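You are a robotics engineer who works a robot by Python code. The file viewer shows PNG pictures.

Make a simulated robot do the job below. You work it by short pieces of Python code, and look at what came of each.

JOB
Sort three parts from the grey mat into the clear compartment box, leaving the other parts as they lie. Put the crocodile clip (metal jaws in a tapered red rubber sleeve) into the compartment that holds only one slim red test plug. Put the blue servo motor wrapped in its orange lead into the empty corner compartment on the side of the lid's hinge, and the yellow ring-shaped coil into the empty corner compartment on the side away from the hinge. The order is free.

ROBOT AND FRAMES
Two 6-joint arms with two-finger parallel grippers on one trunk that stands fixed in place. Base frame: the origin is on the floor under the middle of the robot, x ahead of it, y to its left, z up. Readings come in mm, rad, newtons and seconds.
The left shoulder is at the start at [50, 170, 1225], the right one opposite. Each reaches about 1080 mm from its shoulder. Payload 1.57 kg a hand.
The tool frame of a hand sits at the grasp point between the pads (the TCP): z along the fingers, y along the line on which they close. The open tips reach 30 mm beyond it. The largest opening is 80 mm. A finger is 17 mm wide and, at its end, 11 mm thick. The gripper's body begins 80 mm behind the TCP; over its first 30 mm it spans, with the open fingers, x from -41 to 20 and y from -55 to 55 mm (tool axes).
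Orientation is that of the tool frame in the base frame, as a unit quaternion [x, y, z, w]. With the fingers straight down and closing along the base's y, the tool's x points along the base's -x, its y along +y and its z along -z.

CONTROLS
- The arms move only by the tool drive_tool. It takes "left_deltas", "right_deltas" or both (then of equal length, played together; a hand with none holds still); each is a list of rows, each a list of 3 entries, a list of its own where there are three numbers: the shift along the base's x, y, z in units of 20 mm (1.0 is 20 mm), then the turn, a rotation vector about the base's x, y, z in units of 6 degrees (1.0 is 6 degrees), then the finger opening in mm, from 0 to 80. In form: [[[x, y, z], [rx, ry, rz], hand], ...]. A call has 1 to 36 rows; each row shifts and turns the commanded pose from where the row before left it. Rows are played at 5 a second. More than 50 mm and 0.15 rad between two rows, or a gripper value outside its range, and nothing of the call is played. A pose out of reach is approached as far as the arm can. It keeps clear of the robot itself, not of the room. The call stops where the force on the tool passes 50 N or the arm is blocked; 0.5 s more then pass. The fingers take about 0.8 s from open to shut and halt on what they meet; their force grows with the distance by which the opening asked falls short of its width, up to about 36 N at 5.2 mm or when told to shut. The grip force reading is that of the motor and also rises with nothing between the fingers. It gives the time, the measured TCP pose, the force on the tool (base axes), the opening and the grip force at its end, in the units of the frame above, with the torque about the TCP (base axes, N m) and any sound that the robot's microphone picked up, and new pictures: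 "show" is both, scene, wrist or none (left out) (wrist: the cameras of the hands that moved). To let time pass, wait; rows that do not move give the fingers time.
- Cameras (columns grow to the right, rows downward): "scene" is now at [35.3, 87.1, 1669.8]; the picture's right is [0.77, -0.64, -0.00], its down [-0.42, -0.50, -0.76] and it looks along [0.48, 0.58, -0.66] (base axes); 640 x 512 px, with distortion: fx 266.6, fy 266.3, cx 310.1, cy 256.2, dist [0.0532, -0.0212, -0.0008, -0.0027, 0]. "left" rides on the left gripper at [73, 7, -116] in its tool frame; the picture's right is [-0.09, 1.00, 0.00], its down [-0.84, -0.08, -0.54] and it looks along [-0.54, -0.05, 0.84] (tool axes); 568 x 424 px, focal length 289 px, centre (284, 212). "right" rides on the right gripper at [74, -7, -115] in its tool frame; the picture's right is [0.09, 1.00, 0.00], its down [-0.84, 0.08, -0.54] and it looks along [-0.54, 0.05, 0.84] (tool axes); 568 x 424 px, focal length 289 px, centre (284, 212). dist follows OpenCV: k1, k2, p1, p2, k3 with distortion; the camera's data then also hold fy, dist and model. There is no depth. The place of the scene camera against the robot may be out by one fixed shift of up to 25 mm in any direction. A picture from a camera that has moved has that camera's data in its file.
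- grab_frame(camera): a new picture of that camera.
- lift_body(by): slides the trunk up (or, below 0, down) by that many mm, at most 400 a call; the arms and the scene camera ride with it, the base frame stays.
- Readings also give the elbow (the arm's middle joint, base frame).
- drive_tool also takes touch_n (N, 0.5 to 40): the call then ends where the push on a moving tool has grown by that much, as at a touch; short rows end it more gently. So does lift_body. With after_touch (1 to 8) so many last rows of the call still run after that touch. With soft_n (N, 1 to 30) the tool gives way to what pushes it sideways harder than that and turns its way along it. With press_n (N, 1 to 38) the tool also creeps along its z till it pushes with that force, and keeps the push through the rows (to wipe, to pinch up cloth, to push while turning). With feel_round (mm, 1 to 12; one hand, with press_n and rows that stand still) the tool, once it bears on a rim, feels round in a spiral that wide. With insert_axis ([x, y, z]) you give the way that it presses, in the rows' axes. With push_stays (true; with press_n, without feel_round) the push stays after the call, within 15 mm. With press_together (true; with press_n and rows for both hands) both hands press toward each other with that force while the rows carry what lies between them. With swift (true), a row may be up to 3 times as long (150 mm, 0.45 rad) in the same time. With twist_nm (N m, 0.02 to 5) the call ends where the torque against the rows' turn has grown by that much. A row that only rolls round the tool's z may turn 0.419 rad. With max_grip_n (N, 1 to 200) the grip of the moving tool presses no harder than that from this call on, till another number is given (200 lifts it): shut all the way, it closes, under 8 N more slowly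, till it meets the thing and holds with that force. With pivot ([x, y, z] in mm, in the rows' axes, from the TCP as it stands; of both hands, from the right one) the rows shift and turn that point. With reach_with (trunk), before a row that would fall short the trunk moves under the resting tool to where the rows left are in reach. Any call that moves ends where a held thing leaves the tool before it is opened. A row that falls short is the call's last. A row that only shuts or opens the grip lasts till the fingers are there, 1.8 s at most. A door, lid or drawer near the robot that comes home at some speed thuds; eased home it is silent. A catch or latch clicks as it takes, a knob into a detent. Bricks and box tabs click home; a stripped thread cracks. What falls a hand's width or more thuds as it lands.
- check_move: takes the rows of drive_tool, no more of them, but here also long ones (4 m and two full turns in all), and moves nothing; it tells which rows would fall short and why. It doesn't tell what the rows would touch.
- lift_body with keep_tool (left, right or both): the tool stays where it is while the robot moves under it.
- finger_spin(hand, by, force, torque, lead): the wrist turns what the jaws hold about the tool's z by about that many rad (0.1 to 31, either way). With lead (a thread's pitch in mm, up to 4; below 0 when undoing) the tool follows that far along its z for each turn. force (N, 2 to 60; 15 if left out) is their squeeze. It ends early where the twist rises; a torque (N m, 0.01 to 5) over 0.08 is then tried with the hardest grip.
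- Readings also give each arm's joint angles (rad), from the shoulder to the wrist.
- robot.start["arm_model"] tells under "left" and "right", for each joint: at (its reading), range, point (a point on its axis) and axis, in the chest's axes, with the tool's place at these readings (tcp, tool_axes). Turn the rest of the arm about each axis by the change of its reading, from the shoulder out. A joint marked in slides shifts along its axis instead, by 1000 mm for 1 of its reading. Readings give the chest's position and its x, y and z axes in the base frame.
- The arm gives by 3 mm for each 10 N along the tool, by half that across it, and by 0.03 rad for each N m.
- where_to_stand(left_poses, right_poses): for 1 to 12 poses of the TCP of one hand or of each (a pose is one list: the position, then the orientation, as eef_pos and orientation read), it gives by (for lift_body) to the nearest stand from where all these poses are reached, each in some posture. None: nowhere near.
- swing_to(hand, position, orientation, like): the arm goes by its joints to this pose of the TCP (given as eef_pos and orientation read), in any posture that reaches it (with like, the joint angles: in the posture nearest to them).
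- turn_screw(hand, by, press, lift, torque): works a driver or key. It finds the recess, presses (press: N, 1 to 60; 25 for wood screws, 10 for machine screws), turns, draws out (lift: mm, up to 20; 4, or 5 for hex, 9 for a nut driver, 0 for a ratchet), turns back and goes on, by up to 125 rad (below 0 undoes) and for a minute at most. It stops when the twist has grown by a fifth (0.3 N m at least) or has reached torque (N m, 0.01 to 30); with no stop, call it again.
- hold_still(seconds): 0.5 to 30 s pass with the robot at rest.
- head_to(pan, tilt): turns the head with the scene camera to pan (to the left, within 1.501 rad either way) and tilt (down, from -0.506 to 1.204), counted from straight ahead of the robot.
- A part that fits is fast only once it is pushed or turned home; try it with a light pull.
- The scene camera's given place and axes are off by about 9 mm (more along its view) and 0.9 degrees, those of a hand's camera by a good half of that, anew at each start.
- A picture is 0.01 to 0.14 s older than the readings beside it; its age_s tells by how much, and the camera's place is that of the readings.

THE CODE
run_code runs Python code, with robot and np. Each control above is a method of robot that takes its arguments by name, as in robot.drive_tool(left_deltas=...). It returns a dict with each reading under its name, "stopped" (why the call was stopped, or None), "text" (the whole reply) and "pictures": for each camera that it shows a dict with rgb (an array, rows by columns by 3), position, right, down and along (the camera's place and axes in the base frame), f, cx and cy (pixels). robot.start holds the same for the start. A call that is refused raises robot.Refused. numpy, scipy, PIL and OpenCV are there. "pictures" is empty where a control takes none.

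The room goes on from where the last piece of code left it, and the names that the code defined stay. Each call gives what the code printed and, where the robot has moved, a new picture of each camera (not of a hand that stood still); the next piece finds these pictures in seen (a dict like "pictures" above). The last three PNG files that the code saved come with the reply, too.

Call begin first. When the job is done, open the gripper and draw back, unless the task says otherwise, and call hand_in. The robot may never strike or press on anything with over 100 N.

Request:
begin()

```text
The code runs in /workdir/runs/start0.
clock: 0.0
left_eef_pos: [793.2, 170.3, 1002.8]
left_orientation: [-0.001, 1.0, 0.0, -0.001]
left_ft_force: [0.0, -0.7, -0.3]
left_wrist_torque: [-0.01, 0.0, -0.02]
left_width: 80.0
left_grasp_force: 0.1
left_joint angles: [0.0, 0.0, 0.143, 0.199, 0.0, -1.571, 0.0]
left_elbow: [692.3, 168.6, 1226.3]
right_eef_pos: [801.9, 12.4, 1003.4]
right_orientation: [0.0, 1.0, 0.0, -0.001]
right_ft_force: [0.0, 0.1, -0.7]
right_wrist_torque: [0.0, 0.01, 0.04]
right_width: 80.1
right_grasp_force: 0.0
right_joint angles: [-0.237, 0.0, 0.169, 0.204, 0.0, -1.571, 0.237]
right_elbow: [703.9, -13.7, 1224.0]
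trunk travel left (down, up): [-730.0, 240.0]
chest position: [2.2, -0.4, 1224.2]
chest axes: [[1.0, 0.0, -0.0018], [0.0, 1.0, -0.0003], [0.0018, 0.0003, 1.0]]
head pan, tilt: [0.876, 0.714]
at 0 s; pictures: scene, right, left
```

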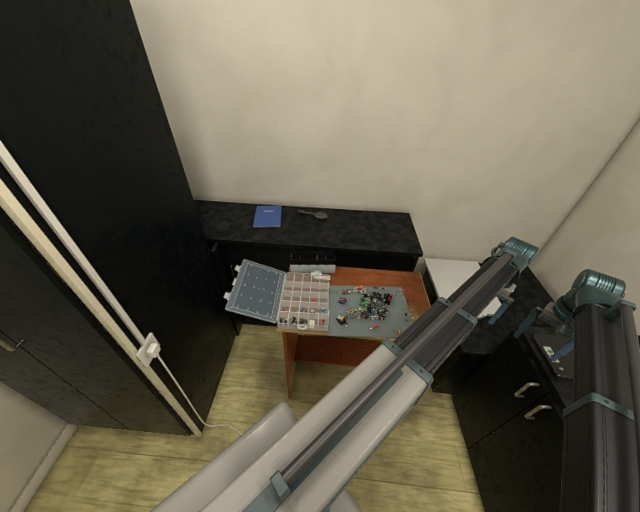

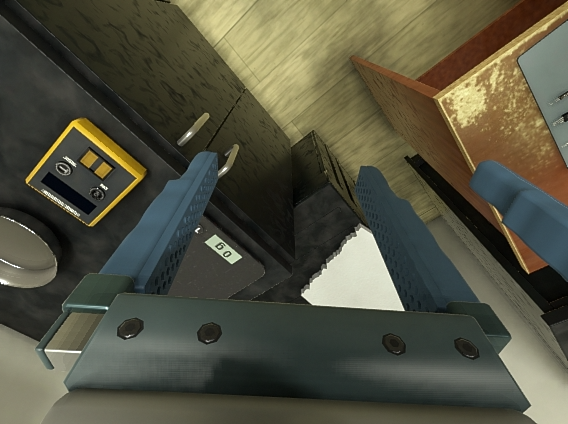

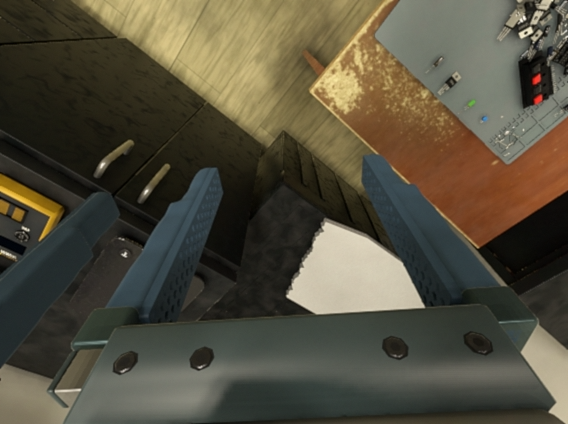

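```python
import numpy as np, cv2
from PIL import Image
S=robot.start
print(S.keys())
print(S['arm_model'])
for k,p in S['pictures'].items():
    print(k,{a:b for a,b in p.items() if a!='rgb'})
im=S['pictures']['scene']['rgb']
Image.fromarray(im[230:370,210:450]).resize((1440,840),Image.LANCZOS).save('a.png')
```

```text
dict_keys(['stopped', 'text', 'clock', 'left_eef_pos', 'left_orientation', 'left_ft_force', 'left_wrist_torque', 'left_width', 'left_grasp_force', 'left_joint angles', 'left_elbow', 'right_eef_pos', 'right_orientation', 'right_ft_force', 'right_wrist_torque', 'right_width', 'right_grasp_force', 'right_joint angles', 'right_elbow', 'trunk travel left (down, up)', 'chest position', 'chest axes', 'head pan, tilt', 'pictures', 'arm_model'])
{'left': {'at': [0.0, 0.0, 0.14277, 0.19879, 0.0, -1.5701, 0.0], 'range': [[-1.8675, 1.8675], [0.0, 0.0], [0.0, 0.24435], [0.0, 0.24435], [-2.86234, 2.86234], [-2.00713, 2.00713], [-3.00197, 3.00197]], 'point': [[48.0, 169.7, -109.1], [47.8, 169.7, 0.9], [470.7, 169.7, 1.6], [689.4, 169.7, 2.0], [689.4, 169.7, 2.0], [789.4, 169.7, 2.2], [789.6, 169.7, -62.8]], 'axis': [[-0.0018, -0.0003, 1.0], [0.0, 0.0, 0.0], [1.0, 0.0, 0.0018], [1.0, 0.0, 0.0018], [-1.0, 0.0, -0.0018], [0.0, -1.0, -0.0004], [-0.0025, -0.0004, 1.0]], 'slides': [False, False, True, True, False, False, False], 'tcp': [790.0, 169.7, -217.8], 'tool_axes': [[-1.0, 0.0, -0.0025], [0.0, 1.0, 0.0004], [0.0025, 0.0004, -1.0]]}, 'right': {'at': [-0.23771, 0.00017, 0.1686, 0.20438, -0.00017, -1.5701, 0.23771], 'range': [[-1.8675, 1.8675], [0.0, 0.0], [0.0, 0.24435], [0.0, 0.24435], [-2.86234, 2.86234], [-2.00713, 2.00713], [-3.00197, 3.00197]], 'point': [[48.0, -170.3, -109.2], [47.8, -170.3, 0.8], [483.8, -64.7, 1.6], [701.8, -11.9, 2.0], [701.8, -11.9, 2.0], [799.0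, 11.7, 2.1], [799.2, 11.7, -62.9]], 'axis': [[0.0018, 0.0003, -1.0], [0.0, 0.0, 0.0], [0.9719, 0.2355, 0.0018], [0.9719, 0.2355, 0.0018], [0.9719, 0.2355, 0.0018], [0.2355, -0.9719, 0.0004], [0.0025, 0.0002, -1.0]], 'slides': [False, False, True, True, False, False, False], 'tcp': [799.6, 11.7, -217.9], 'tool_axes': [[-1.0, -0.0001, -0.0025], [-0.0001, 1.0, 0.0002], [0.0025, 0.0002, -1.0]]}}
scene {'position': array([  35.3,   87.1, 1669.8]), 'right': array([ 0.7678, -0.6407, -0.0012]), 'down': array([-0.4209, -0.5029, -0.755 ]), 'along': array([ 0.4831,  0.5801, -0.6558]), 'f': 266.6, 'cx': 310.1, 'cy': 256.2, 'fy': 266.3, 'dist': array([ 0.0532, -0.0212, -0.0008, -0.0027,  0.    ]), 'model': 'radial', 'age_s': 0.137}
right {'position': array([ 728.2,    5.1, 1118.4]), 'right': array([-0.091 ,  0.9958, -0.0023]), 'down': array([0.8374, 0.0776, 0.5411]), 'along': array([ 0.539 ,  0.0473, -0.8409]), 'f': 289.4, 'cx': 284.0, 'cy': 212.0, 'age_s': 0.12}
left {'position': array([ 721.5,  176.4, 1120.9]), 'right': array([ 0.0923,  0.9958, -0.0014]), 'down': array([ 0.8373, -0.0769,  0.5415]), 'along': array([ 0.539 , -0.0512, -0.8407]), 'f': 289.4, 'cx': 284.0, 'cy': 212.0, 'age_s': 0.13}
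at 0 s; pictures: a.png
```

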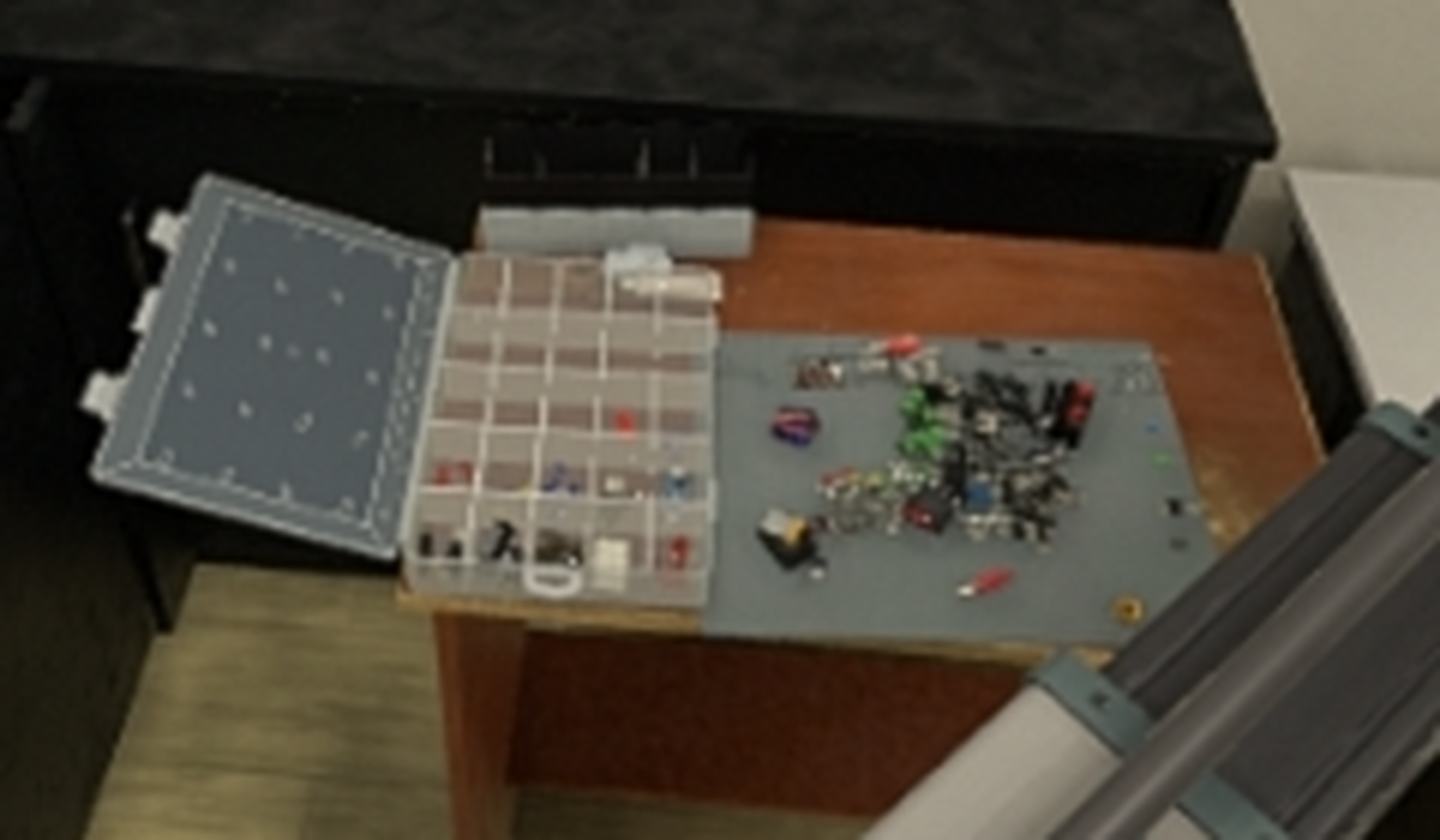

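```python
from scipy.spatial.transform import Rotation as Rot
def ray(p,u,v):
    if 'dist' in p and p['dist'] is not None:
        K=np.array([[p['f'],0,p['cx']],[0,p.get('fy',p['f']),p['cy']],[0,0,1]])
        x,y=cv2.undistortPoints(np.array([[[u,v]]],float),K,np.array(p['dist'],float))[0,0]
    else:
        x,y=(u-p['cx'])/p['f'],(v-p['cy'])/p['f']
    d=np.array(p['right'])*x+np.array(p['down'])*y+np.array(p['along'])
    return np.array(p['position'],float),d/np.linalg.norm(d)
def onz(p,u,v,z):
    o,d=ray(p,u,v); return o+d*(z-o[2])/d[2]
def proj(p,X):
    X=np.array(X,float)-p['position']
    c=np.array([X@p['right'],X@p['down'],X@p['along']])
    if 'dist' in p and p['dist'] is not None:
        K=np.array([[p['f'],0,p['cx']],[0,p.get('fy',p['f']),p['cy']],[0,0,1]])
        return cv2.projectPoints(c[None],np.zeros(3),np.zeros(3),K,np.array(p['dist'],float))[0][0,0]
    return np.array([p['cx']+p['f']*c[0]/c[2],p['cy']+p['f']*c[1]/c[2]])
def tri(obs):
    A=np.zeros((3,3));b=np.zeros(3)
    R=[ray(*o) for o in obs]
    for o,d in R:
        M=np.eye(3)-np.outer(d,d);A+=M;b+=M@o
    X=np.linalg.solve(A,b)
    return X,[round(float(np.linalg.norm(np.cross(X-o,d))),1) for o,d in R]
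np.set_printoptions(precision=1,suppress=True)
P0=S['pictures']
sc,L,Rr=P0['scene'],P0['left'],P0['right']
print('table corner',tri([(L,310,91),(Rr,436,97)]))
print('mat corner',tri([(L,376,36),(Rr,517,60)]))
print('green',tri([(L,472,103),(sc,210+1161/6,230+460/6)]))
print('mat far',tri([(L,506,164),(sc,210+1152/6,230+343/6)]))
print('handle',tri([(L,130,145),(Rr,207,117)]))
print('cab corner',tri([(L,238,290),(Rr,291,272)]))
for z in (700,750):
  for n,(u,v) in dict(servo=(797,425),clip=(988,582),coil=(1128,608),boxFL=(410,560),boxFR=(712,565),boxBL=(460,255),boxBR=(720,272),lid1=(95,470),lid2=(208,175)).items():
    print(z,n,onz(sc,210+u/6,230+v/6,z))
```

```text
table corner (array([789.3, 201.6, 734.6]), [3.5, 3.5])
mat corner (array([738.9, 278.5, 737.5]), [2.0, 2.0])
green (array([821.7, 397.3, 740.4]), [5.9, 5.9])
mat far (array([909.2, 466.2, 743.4]), [3.8, 3.8])
handle (array([ 870.8, -112.7,  625. ]), [2.7, 2.7])
cab corner (array([1108.6,   52.9,  745.7]), [12.4, 12.4])
700 servo [663.6 604.3 700. ]
700 clip [666.4 418.3 700. ]
700 coil [724.7 343.  700. ]
700 boxFL [364.  694.9 700. ]
700 boxFR [526.4 553.  700. ]
700 boxBL [574.1 923.9 700. ]
700 boxBR [732.  764.6 700. ]
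700 lid1 [229.8 912.9 700. ]
700 lid2 [ 460.2 1154.8  700. ]
750 servo [631.2 577.7 750. ]
750 clip [633.9 401.2 750. ]
750 coil [689.1 329.8 750. ]
750 boxFL [347.  663.5 750. ]
750 boxFR [501. 529. 750.]
750 boxBL [546.3 880.7 750. ]
750 boxBR [696.1 729.7 750. ]
750 lid1 [219.8 870.3 750. ]
750 lid2 [ 438.3 1099.8  750. ]
at 0 s; pictures: none, as the robot has not moved
```

```python
r=robot.head_to(pan=-0.3,tilt=1.0)
Image.fromarray(r['pictures']['scene']['rgb']).resize((1280,1024),Image.LANCZOS).save('a.png')
H1=r['pictures']['scene']
print(r['text'])
```

```text
clock: 1.8
left_eef_pos: [792.8, 170.5, 1002.8]
left_orientation: [-0.001, 1.0, 0.0, -0.001]
left_ft_force: [0.4, 0.6, -0.6]
left_wrist_torque: [-0.02, -0.02, -0.01]
left_width: 80.0
left_grasp_force: 0.1
left_joint angles: [0.0, 0.0, 0.143, 0.199, 0.0, -1.571, 0.0]
left_elbow: [689.6, 172.2, 1225.4]
right_eef_pos: [801.5, 12.5, 1003.4]
right_orientation: [0.0, 1.0, 0.0, -0.001]
right_ft_force: [0.2, 0.5, 0.4]
right_wrist_torque: [-0.01, 0.02, -0.04]
right_width: 80.1
right_grasp_force: 0.0
right_joint angles: [-0.237, 0.0, 0.169, 0.204, 0.0, -1.571, 0.237]
right_elbow: [703.1, -10.1, 1223.9]
trunk travel left (down, up): [-730.0, 240.0]
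chest position: [2.2, -0.4, 1224.2]
chest axes: [[1.0, 0.0, -0.0018], [0.0, 1.0, -0.0003], [0.0018, 0.0003, 1.0]]
head pan, tilt: [-0.298, 0.998]
at 2 s; pictures: scene, a.png
```

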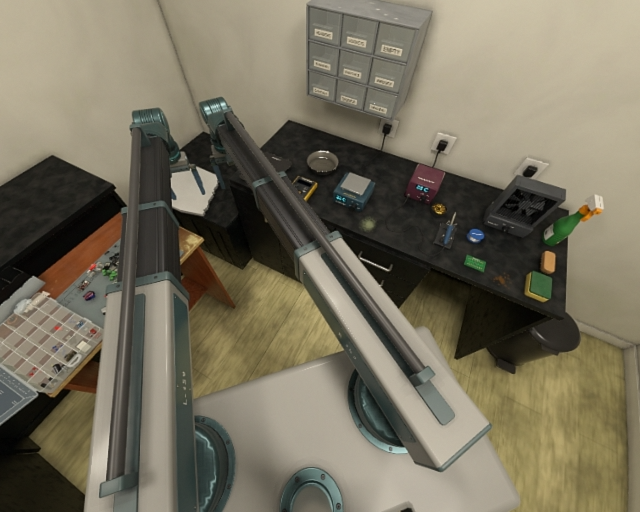

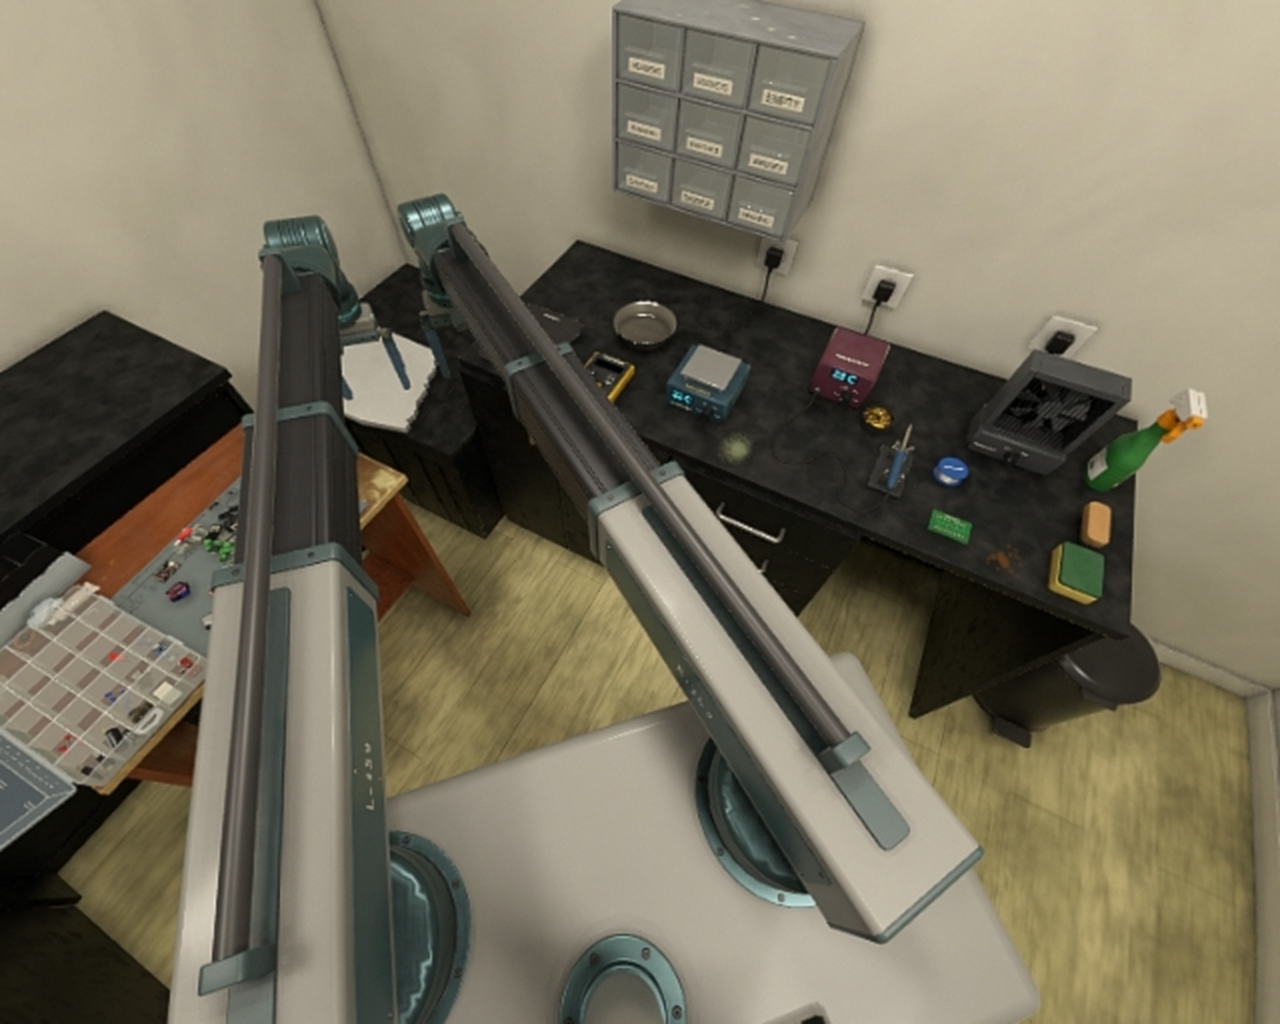

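```python
for u,v in [(1120,640),(860,535),(660,455),(470,370)]:
    print(onz(H1,u/2,v/2,750))
print('table corner',onz(H1,405/2,478/2,737), onz(H1,105/2,790/2,737))
print('shelf corner',tri([(H1,229/2,373/2),(sc,423,254)]),tri([(H1,105/2,311/2),(sc,409,213)]))
print(robot.check_move(right_deltas=[[[-16,-6,0],[0,0,0],80]])['text'])
print(robot.check_move(left_deltas=[[[0,0,-5],[0,0,0],80]])['text'])
print(robot.check_move(left_deltas=[[[-8,16,0],[0,0,50/6],80]])['text'])
```

```text
[ 101.9 -926.1  750. ]
[ 410.  -620.2  750. ]
[ 708.9 -319.1  750. ]
[1082.3   26.2  750. ]
table corner [815.1 204.1 737. ] [360.8 665.  737. ]
shelf corner (array([1058.1,  477.8,  862.4]), [11.3, 11.3]) (array([1270.8,  705.3,  894.8]), [15.4, 15.4])
every row is in reach
left hand would fall short: row 1 (row 1: the arm can't take that pose from this posture; short by 99.0 mm and 0.0 rad; the last pose is in reach with the trunk moved by -100.0 mm; with reach_with the robot looks for a place from which the rows are in reach)
every row is in reach
at 2 s; pictures: scene
```

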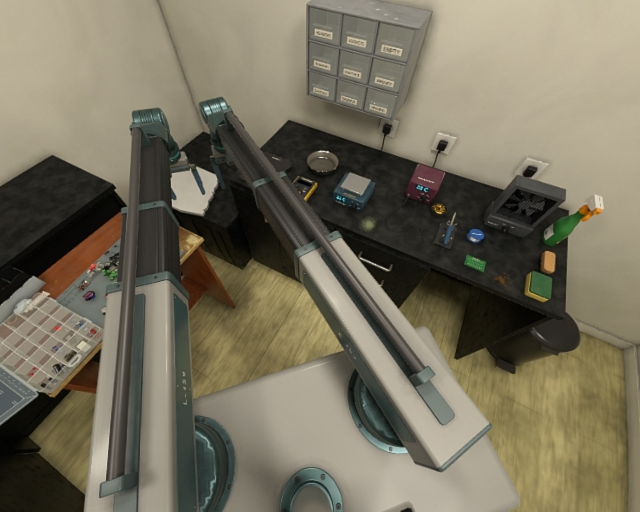

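```python
last=r
def upd(r):
    global last
    last=r; return r
def pose(h='left'):
    return np.array(last[h+'_eef_pos'],float),Rot.from_quat(last[h+'_orientation'])
DOWN=Rot.from_quat([0,1,0,0])
def ori(yaw,pitch=0,roll=0):
    # yaw about z ; pitch>0: fingers point forward (away from the camera side)
    return Rot.from_euler('z',yaw,degrees=True)*Rot.from_euler('x',roll,degrees=True)*Rot.from_euler('y',-pitch,degrees=True)*DOWN
grip={'left':80,'right':80}
def rows_to(pos=None,R=None,g=None,h='left',step=25,astep=5,pad=0):
    p0,R0=pose(h)
    d=np.zeros(3) if pos is None else np.array([p0[i] if (i>=len(pos) or pos[i] is None) else pos[i] for i in range(3)],float)-p0
    rv=np.zeros(3) if R is None else (R*R0.inv()).as_rotvec(degrees=True)
    n=int(min(36-pad,max(1,np.ceil(np.linalg.norm(d)/step),np.ceil(np.linalg.norm(rv)/astep))))
    if g is None: g=grip[h]
    return [[list(map(float,d/n/20)),list(map(float,rv/n/6)),float(g)] for _ in range(n)]+[[[0,0,0],[0,0,0],float(g)]]*pad
def st(h='left'):
    p,R=pose(h)
    e=(R*DOWN.inv()).as_euler('ZXY',degrees=True)
    print(h,'pos',p,'yaw,roll,-pitch',e,'w',last[h+'_width'],'gf',last[h+'_grasp_force'],'F',last[h+'_ft_force'],'stop',last['stopped'],'t',last['clock'])
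def go(pos=None,R=None,g=None,h='left',step=25,astep=5,pad=0,**kw):
    rows=rows_to(pos,R,g,h,step,astep,pad)
    if g is not None: grip[h]=g
    r=upd(robot.drive_tool(**{h+'_deltas':rows},**kw)); st(h); return r
def snap(c='left'):
    r=robot.grab_frame(camera=c); return r['pictures'][c]
def save(p,name='a.png',box=None,s=2):
    im=p['rgb']
    if box: im=im[box[1]:box[3],box[0]:box[2]]
    Image.fromarray(np.ascontiguousarray(im)).resize((int(im.shape[1]*s),int(im.shape[0]*s)),Image.LANCZOS).save(name)
go([480,-110],h='right')
go([680,500],ori(47))
upd(robot.head_to(pan=0.85,tilt=0.9))
print(last['text'])
```

```text
right pos [ 480.1 -109.2 1003.2] yaw,roll,-pitch [-0.   0.1  0. ] w 80.1 gf 0.0 F [-0.3, -1.0, 0.3] stop None t 4.9
left pos [ 680.8  499.5 1004.1] yaw,roll,-pitch [46.8 -0.2  0.2] w 80.0 gf 0.0 F [0.1, -0.2, -0.4] stop None t 8.1
clock: 9.8
left_eef_pos: [680.4, 499.1, 1004.1]
left_orientation: [-0.398, 0.917, 0.0, 0.001]
left_ft_force: [-0.2, 0.0, 1.1]
left_wrist_torque: [-0.05, -0.01, 0.04]
left_width: 80.0
left_grasp_force: 0.0
left_joint angles: [0.482, 0.0, 0.129, 0.18, 0.0, -1.567, 0.335]
left_elbow: [591.1, 454.2, 1222.7]
right_eef_pos: [480.5, -108.8, 1003.7]
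right_orientation: [0.0, 1.0, -0.001, -0.001]
right_ft_force: [0.5, -0.5, 0.6]
right_wrist_torque: [0.01, 0.01, -0.02]
right_width: 80.1
right_grasp_force: 0.0
right_joint angles: [-0.14, 0.0, 0.002, 0.031, 0.0, -1.573, 0.14]
right_elbow: [379.3, -122.1, 1224.4]
trunk travel left (down, up): [-730.0, 240.0]
chest position: [1.0, 1.0, 1224.6]
chest axes: [[1.0, 0.0, -0.0012], [0.0, 1.0, -0.0006], [0.0012, 0.0006, 1.0]]
head pan, tilt: [0.846, 0.899]
at 10 s; pictures: scene, right, left
```

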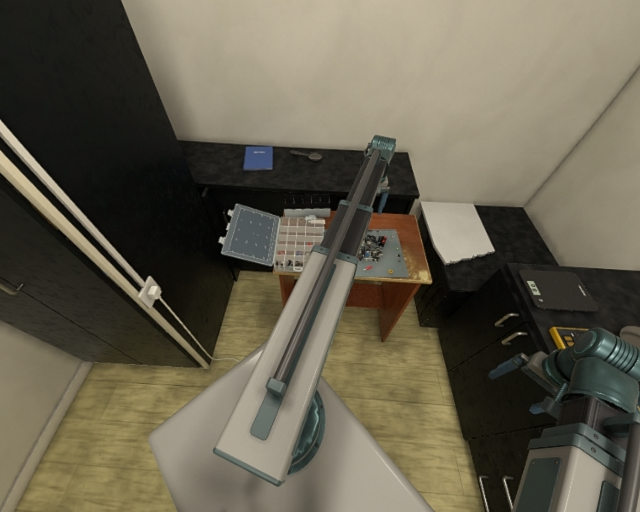

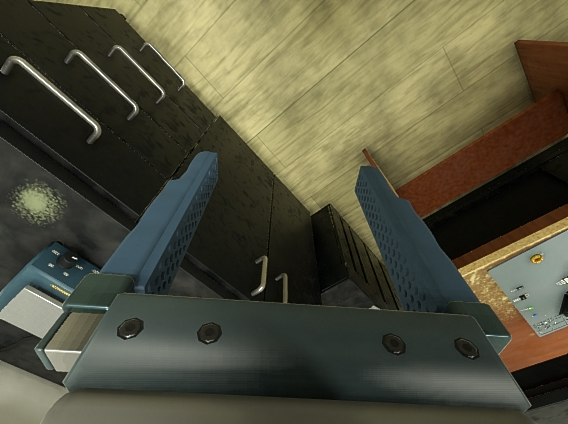

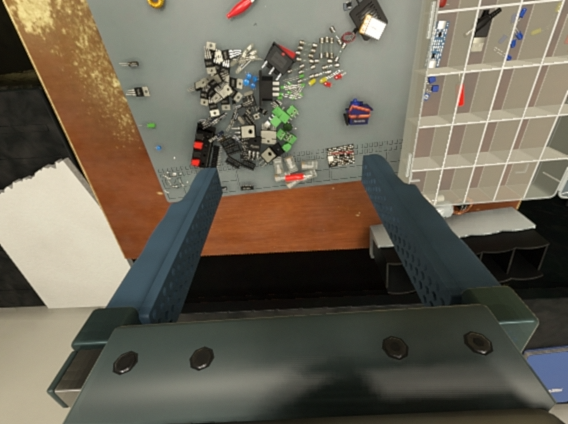

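```python
V={}
V['m0']=seen['left']
go([500,650],ori(47)); V['b0']=snap(); save(V['b0'],'a.png',(0,0,568,320),2.4)
go([600,420]); V['m1']=snap()
upd(robot.lift_body(by=-120)); st(); V['m2']=snap(); save(V['m2'],'b.png',(0,0,568,320),2.4)
print(last['text'])
```

```text
left pos [ 500.8  651.5 1003.4] yaw,roll,-pitch [46.9 -0.2 -0.1] w 80.0 gf 0.0 F [-0.7, 0.7, -0.6] stop None t 12.3
left pos [ 597.9  421.2 1003.2] yaw,roll,-pitch [46.9  0.1 -0.2] w 80.0 gf 0.1 F [-0.6, -0.4, -0.8] stop None t 14.9
left pos [600.  422.3 882.9] yaw,roll,-pitch [46.9 -0.  -0.1] w 80.0 gf 0.1 F [-0.6, 0.2, -0.9] stop None t 16.6
clock: 16.6
left_eef_pos: [600.0, 422.3, 882.9]
left_orientation: [-0.398, 0.917, 0.0, 0.001]
left_ft_force: [-0.6, 0.2, -0.9]
left_wrist_torque: [0.02, 0.01, 0.02]
left_width: 80.0
left_grasp_force: 0.1
left_joint angles: [0.429, 0.0, 0.079, 0.124, 0.0, -1.567, 0.387]
left_elbow: [503.7, 381.4, 1102.7]
right_eef_pos: [481.7, -110.2, 882.0]
right_orientation: [0.0, 1.0, -0.001, -0.001]
right_ft_force: [-0.2, 0.1, 0.1]
right_wrist_torque: [0.02, 0.0, 0.0]
right_width: 80.1
right_grasp_force: 0.0
right_joint angles: [-0.138, 0.0, 0.002, 0.031, 0.0, -1.573, 0.138]
right_elbow: [380.3, -120.6, 1105.3]
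trunk travel left (down, up): [-610.0, 360.0]
chest position: [1.8, 0.4, 1103.4]
chest axes: [[1.0, 0.0, -0.0013], [0.0, 1.0, -0.0005], [0.0013, 0.0005, 1.0]]
head pan, tilt: [0.848, 0.901]
at 17 s; pictures: scene, right, left, a.png, b.png
```

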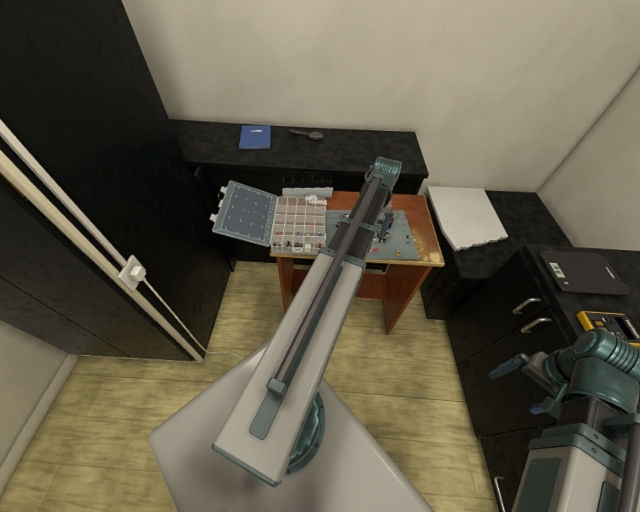

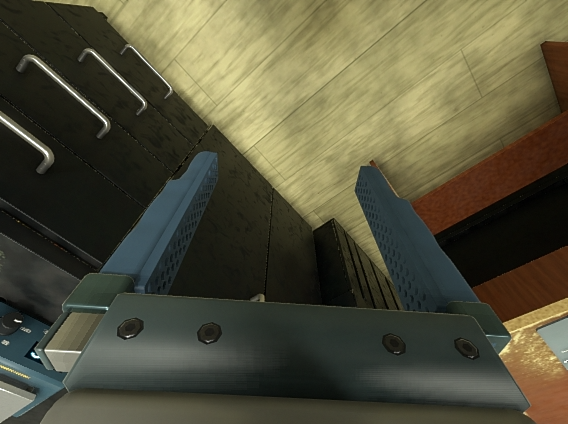

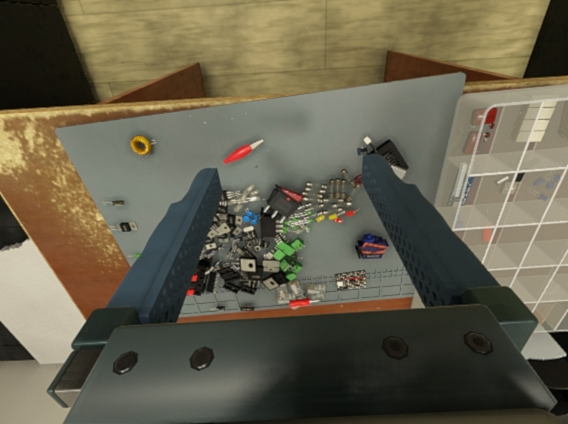

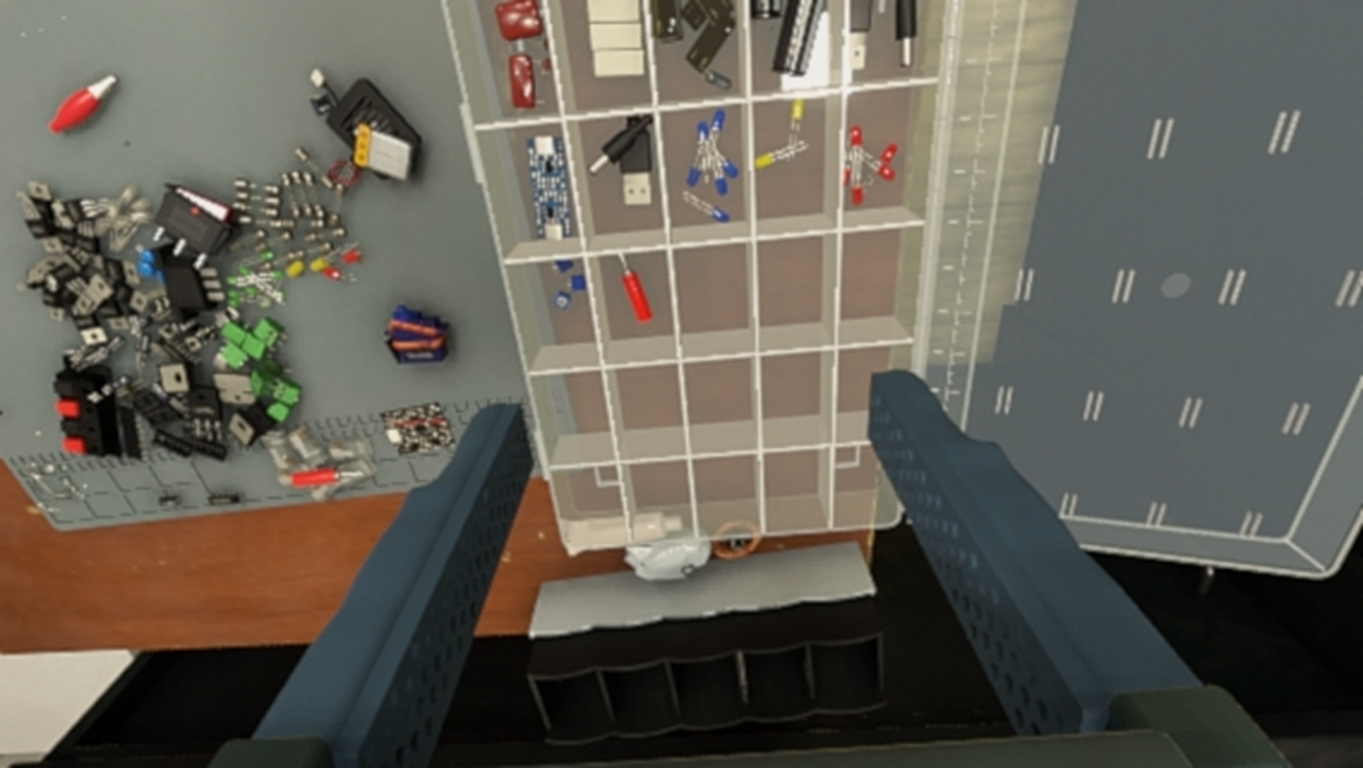

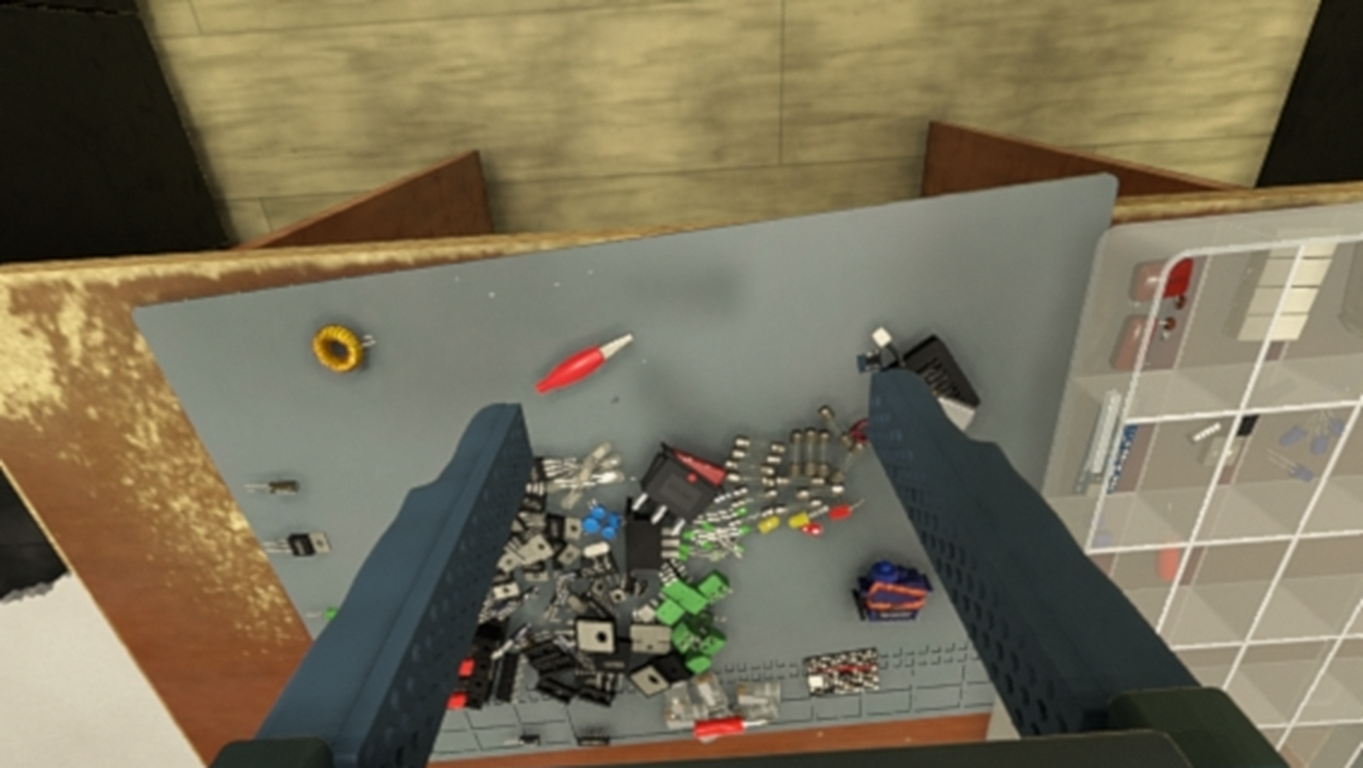

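```python
b0,m2,m0,m1=V['b0'],V['m2'],V['m0'],V['m1']
k=2.4
print('clip',tri([(b0,80/k,108/k),(m2,572/k,369/k),(m0,240,8)]))
print('servo',tri([(b0,417/k,338/k),(m2,894/k,594/k),(m0,358,113)]))
print('coil',onz(m2,338/k,348/k,745))
print('divider x',tri([(b0,563/k,118/k),(m2,1241/k,414/k),(m0,446,10)]))
print('divider x',tri([(b0,584/k,252/k),(m2,1192/k,546/k),(m0,442,72)]))
print('mat corner',tri([(b0,50/k,530/k),(L,506,164),(m0,167,203)]))
s2=seen['scene']
print('lid far corner',tri([(b0,1330/k,575/k),(s2,231,180),(sc,244.5,259)]))
save(b0,'a.png',(190,130,400,320),6)
```

```text
clip (array([646.7, 406.2, 748.6]), [0.4, 0.2, 0.2])
servo (array([634.7, 579.3, 756.3]), [0.7, 1.1, 0.5])
coil [700.6 335.1 745. ]
divider x (array([501. , 573.9, 777.2]), [6.1, 12.0, 16.6])
divider x (array([537.6, 615.8, 779.3]), [4.2, 9.4, 12.6])
mat corner (array([910.2, 466.7, 749.9]), [0.8, 1.3, 1.8])
lid far corner (array([395.2, 982.4, 856.1]), [5.3, 5.6, 3.9])
at 17 s; pictures: a.png
```

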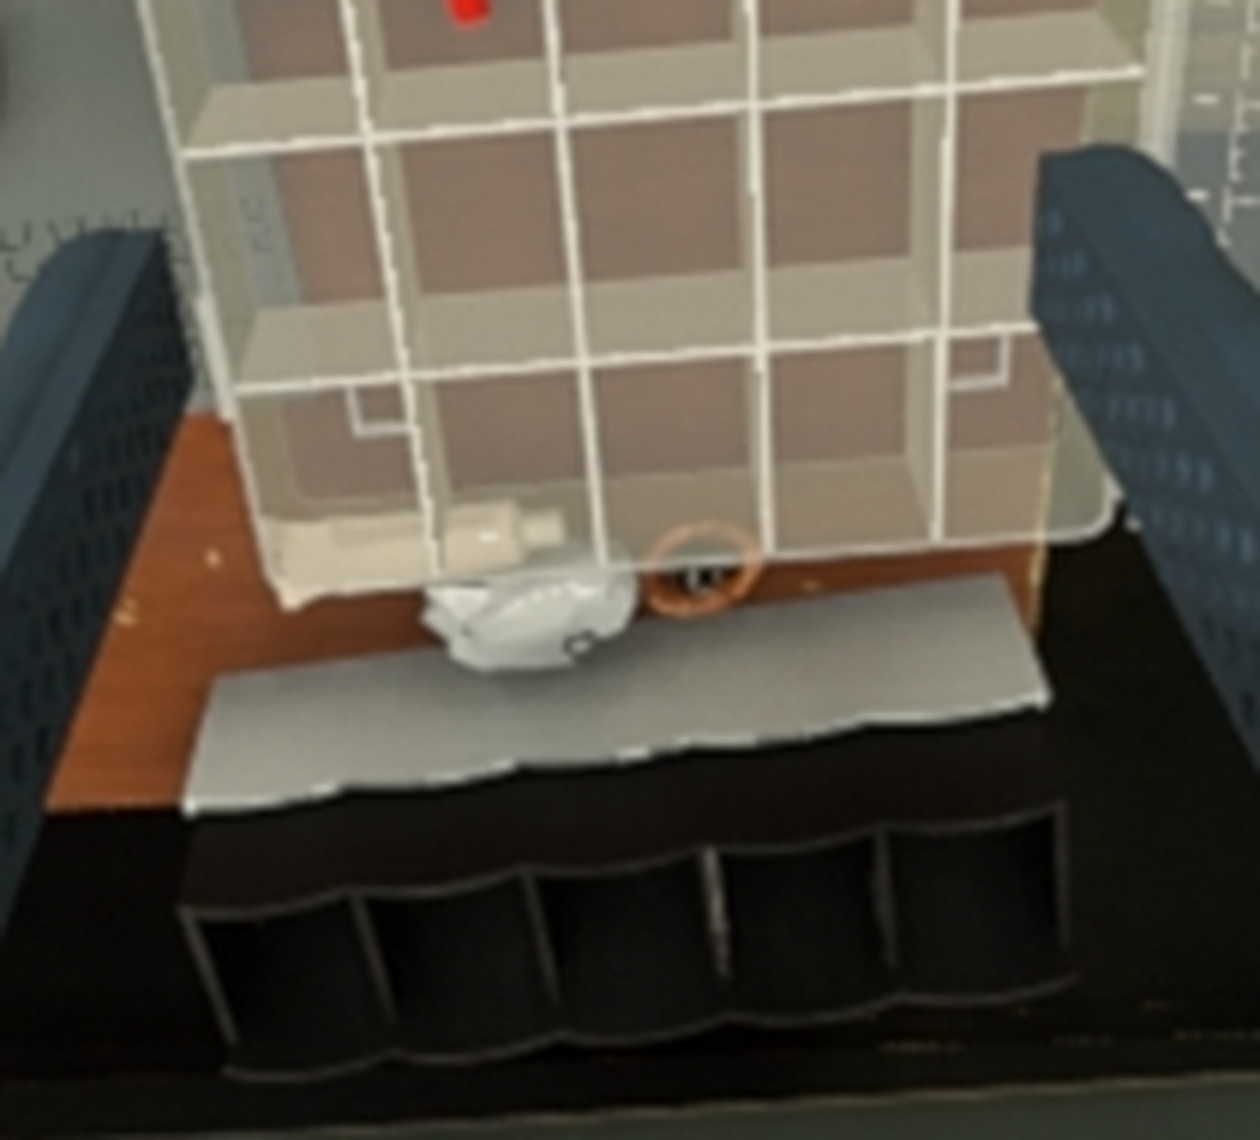

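```python
go([500,590],pad=2); V['b1']=snap(); save(V['b1'],'a.png',(0,0,568,320),2.4)
go([590,680],pad=2); V['b2']=snap(); save(V['b2'],'b.png',(0,0,568,320),2.4)
go([520,750],pad=2); V['b3']=snap(); save(V['b3'],'c.png',(0,0,568,320),2.4)
```

```text
left pos [499.6 588.3 883.1] yaw,roll,-pitch [46.9 -0.2 -0.1] w 80.0 gf 0.1 F [-1.0, 0.5, 0.6] stop None t 18.8
left pos [590.6 681.1 884. ] yaw,roll,-pitch [46.9 -0.  -0.1] w 80.0 gf 0.1 F [0.2, -0.1, 0.0] stop None t 20.7
left pos [519.  749.  884.3] yaw,roll,-pitch [46.9 -0.  -0.1] w 80.0 gf 0.0 F [-0.1, 0.4, -0.4] stop None t 22.3
at 22 s; pictures: scene, left, a.png, b.png, c.png
```

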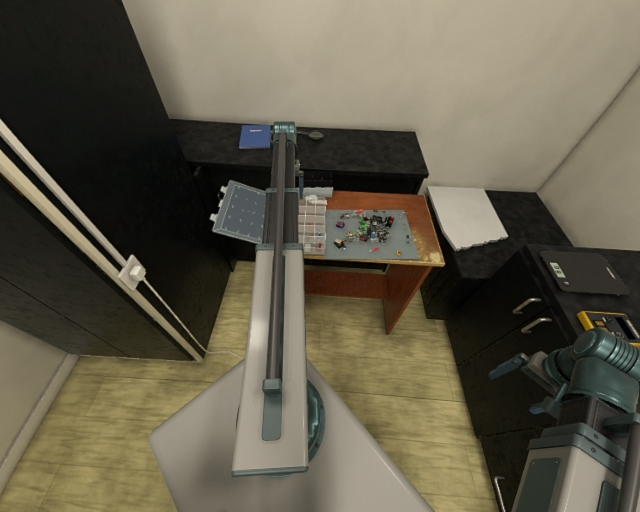

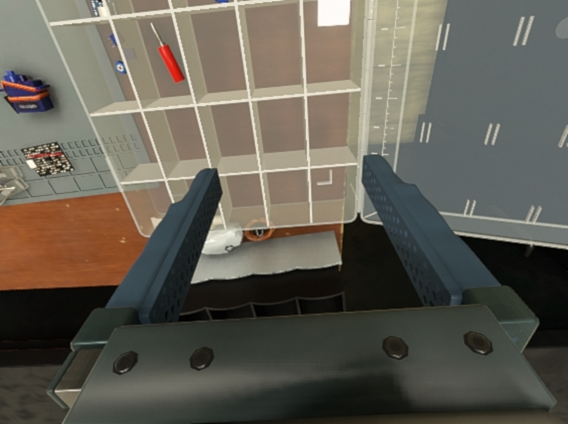

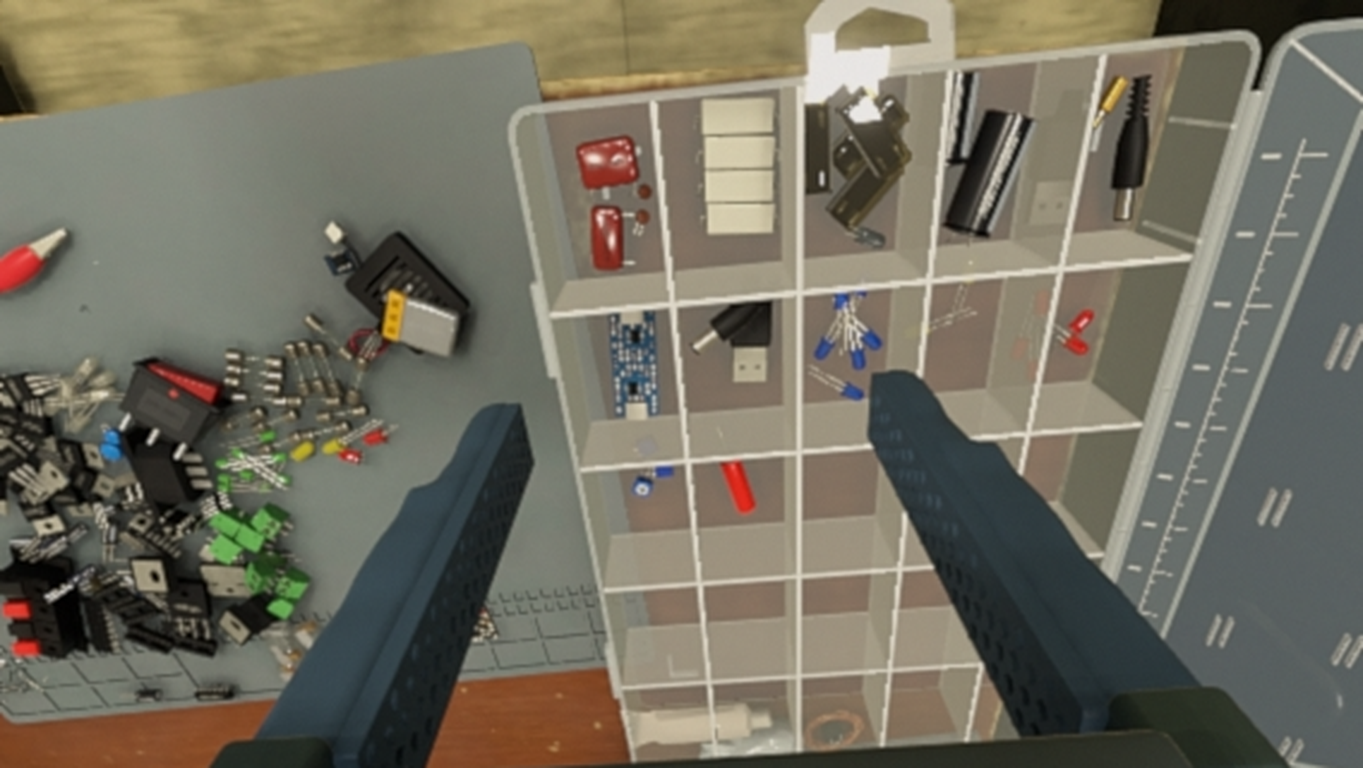

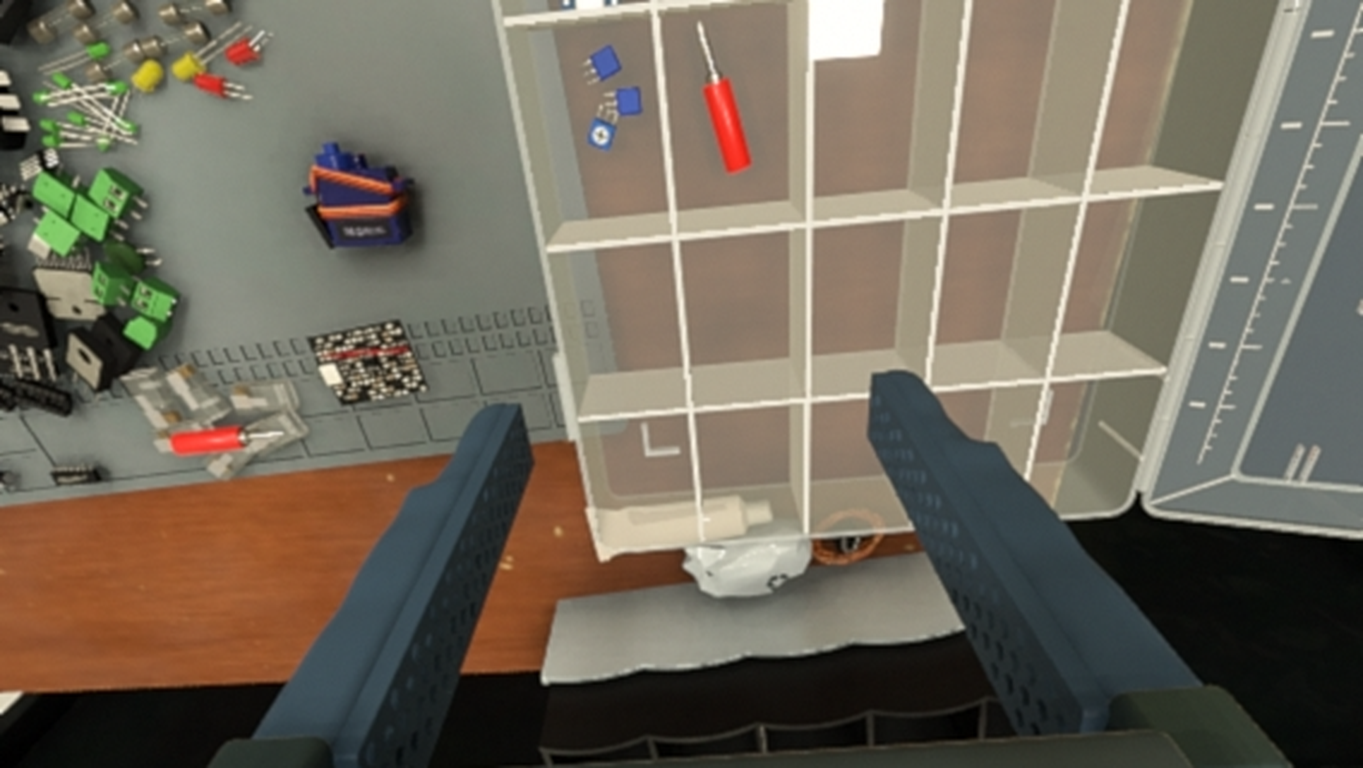

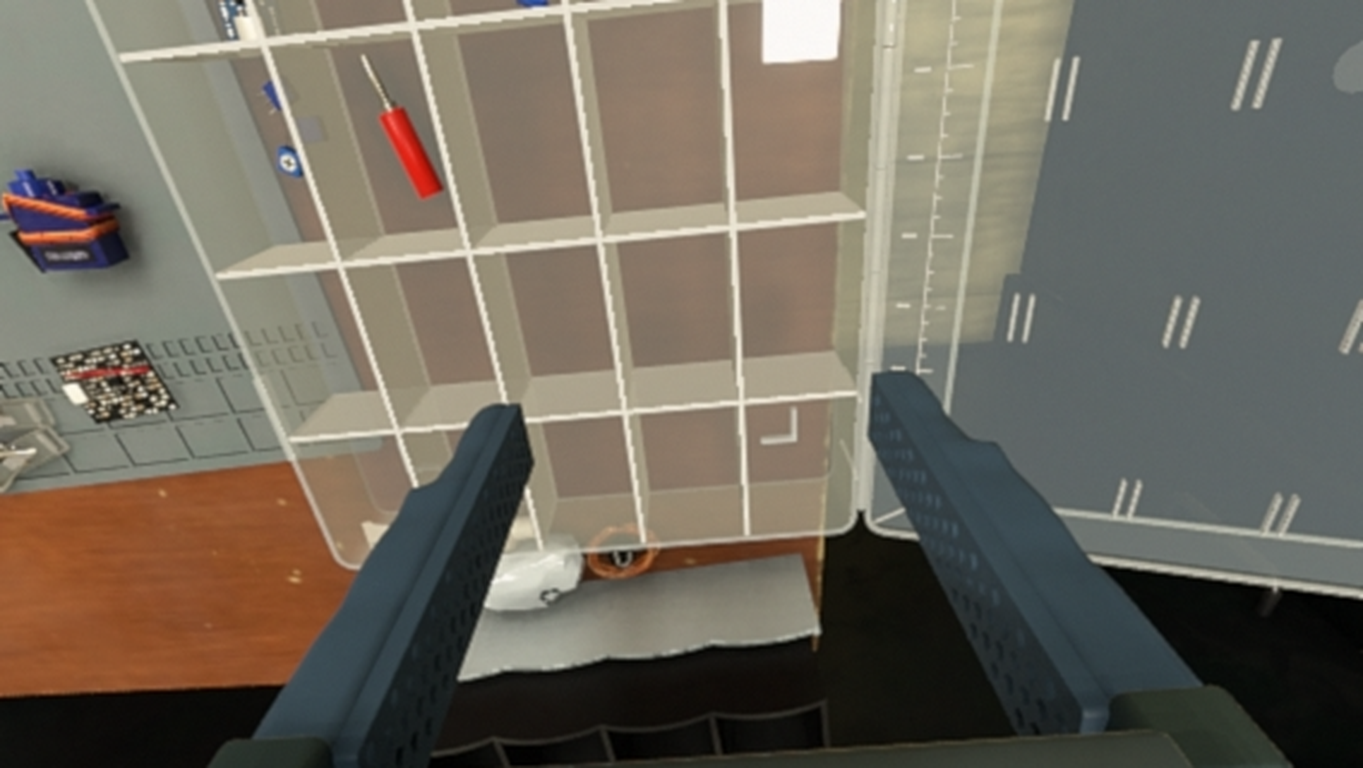

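```python
def rec(name):
    p=snap(); p=dict(p); p['tp'],p['tR']=pose(); V[name]=p; return p
go([620,520],pad=1)
cal=[]
for i,(x,y,yaw) in enumerate([(640,490,47),(690,440,0),(660,400,-30),(630,520,90),(680,560,125),(640,440,47)]):
    go([x,y],ori(yaw),pad=2,astep=8); rec('c%d'%i); cal.append('c%d'%i)
W=np.vstack([np.hstack([V[n]['rgb'] for n in cal[:3]]),np.hstack([V[n]['rgb'] for n in cal[3:]])])
Image.fromarray(W).save('a.png')
```

```text
left pos [619.8 520.5 883.7] yaw,roll,-pitch [46.9 -0.  -0.1] w 80.0 gf 0.1 F [0.2, -0.2, 0.2] stop None t 25.1
left pos [639.9 492.  884. ] yaw,roll,-pitch [46.9 -0.  -0.1] w 80.0 gf 0.0 F [0.1, 0.1, -0.1] stop None t 26.1
left pos [691.6 439.3 883.1] yaw,roll,-pitch [-0.1  0.1  0.3] w 80.0 gf 0.0 F [-0.5, 0.1, -1.1] stop None t 27.9
left pos [658.9 399.8 883. ] yaw,roll,-pitch [-30.    0.1   0. ] w 80.0 gf 0.0 F [0.8, 0.5, 0.5] stop None t 29.2
left pos [630.4 519.9 884.2] yaw,roll,-pitch [90.2 -0.  -0.3] w 80.0 gf 0.0 F [-1.0, 0.1, 0.1] stop None t 33.1
left pos [680.3 558.8 883.7] yaw,roll,-pitch [125.3   0.    0. ] w 80.0 gf 0.1 F [0.4, 0.4, 0.8] stop None t 34.7
left pos [640.9 440.6 883.6] yaw,roll,-pitch [46.8 -0.2  0.2] w 80.0 gf 0.0 F [-0.2, 1.0, 0.0] stop None t 37.2
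at 37 s; pictures: scene, left, a.png
```

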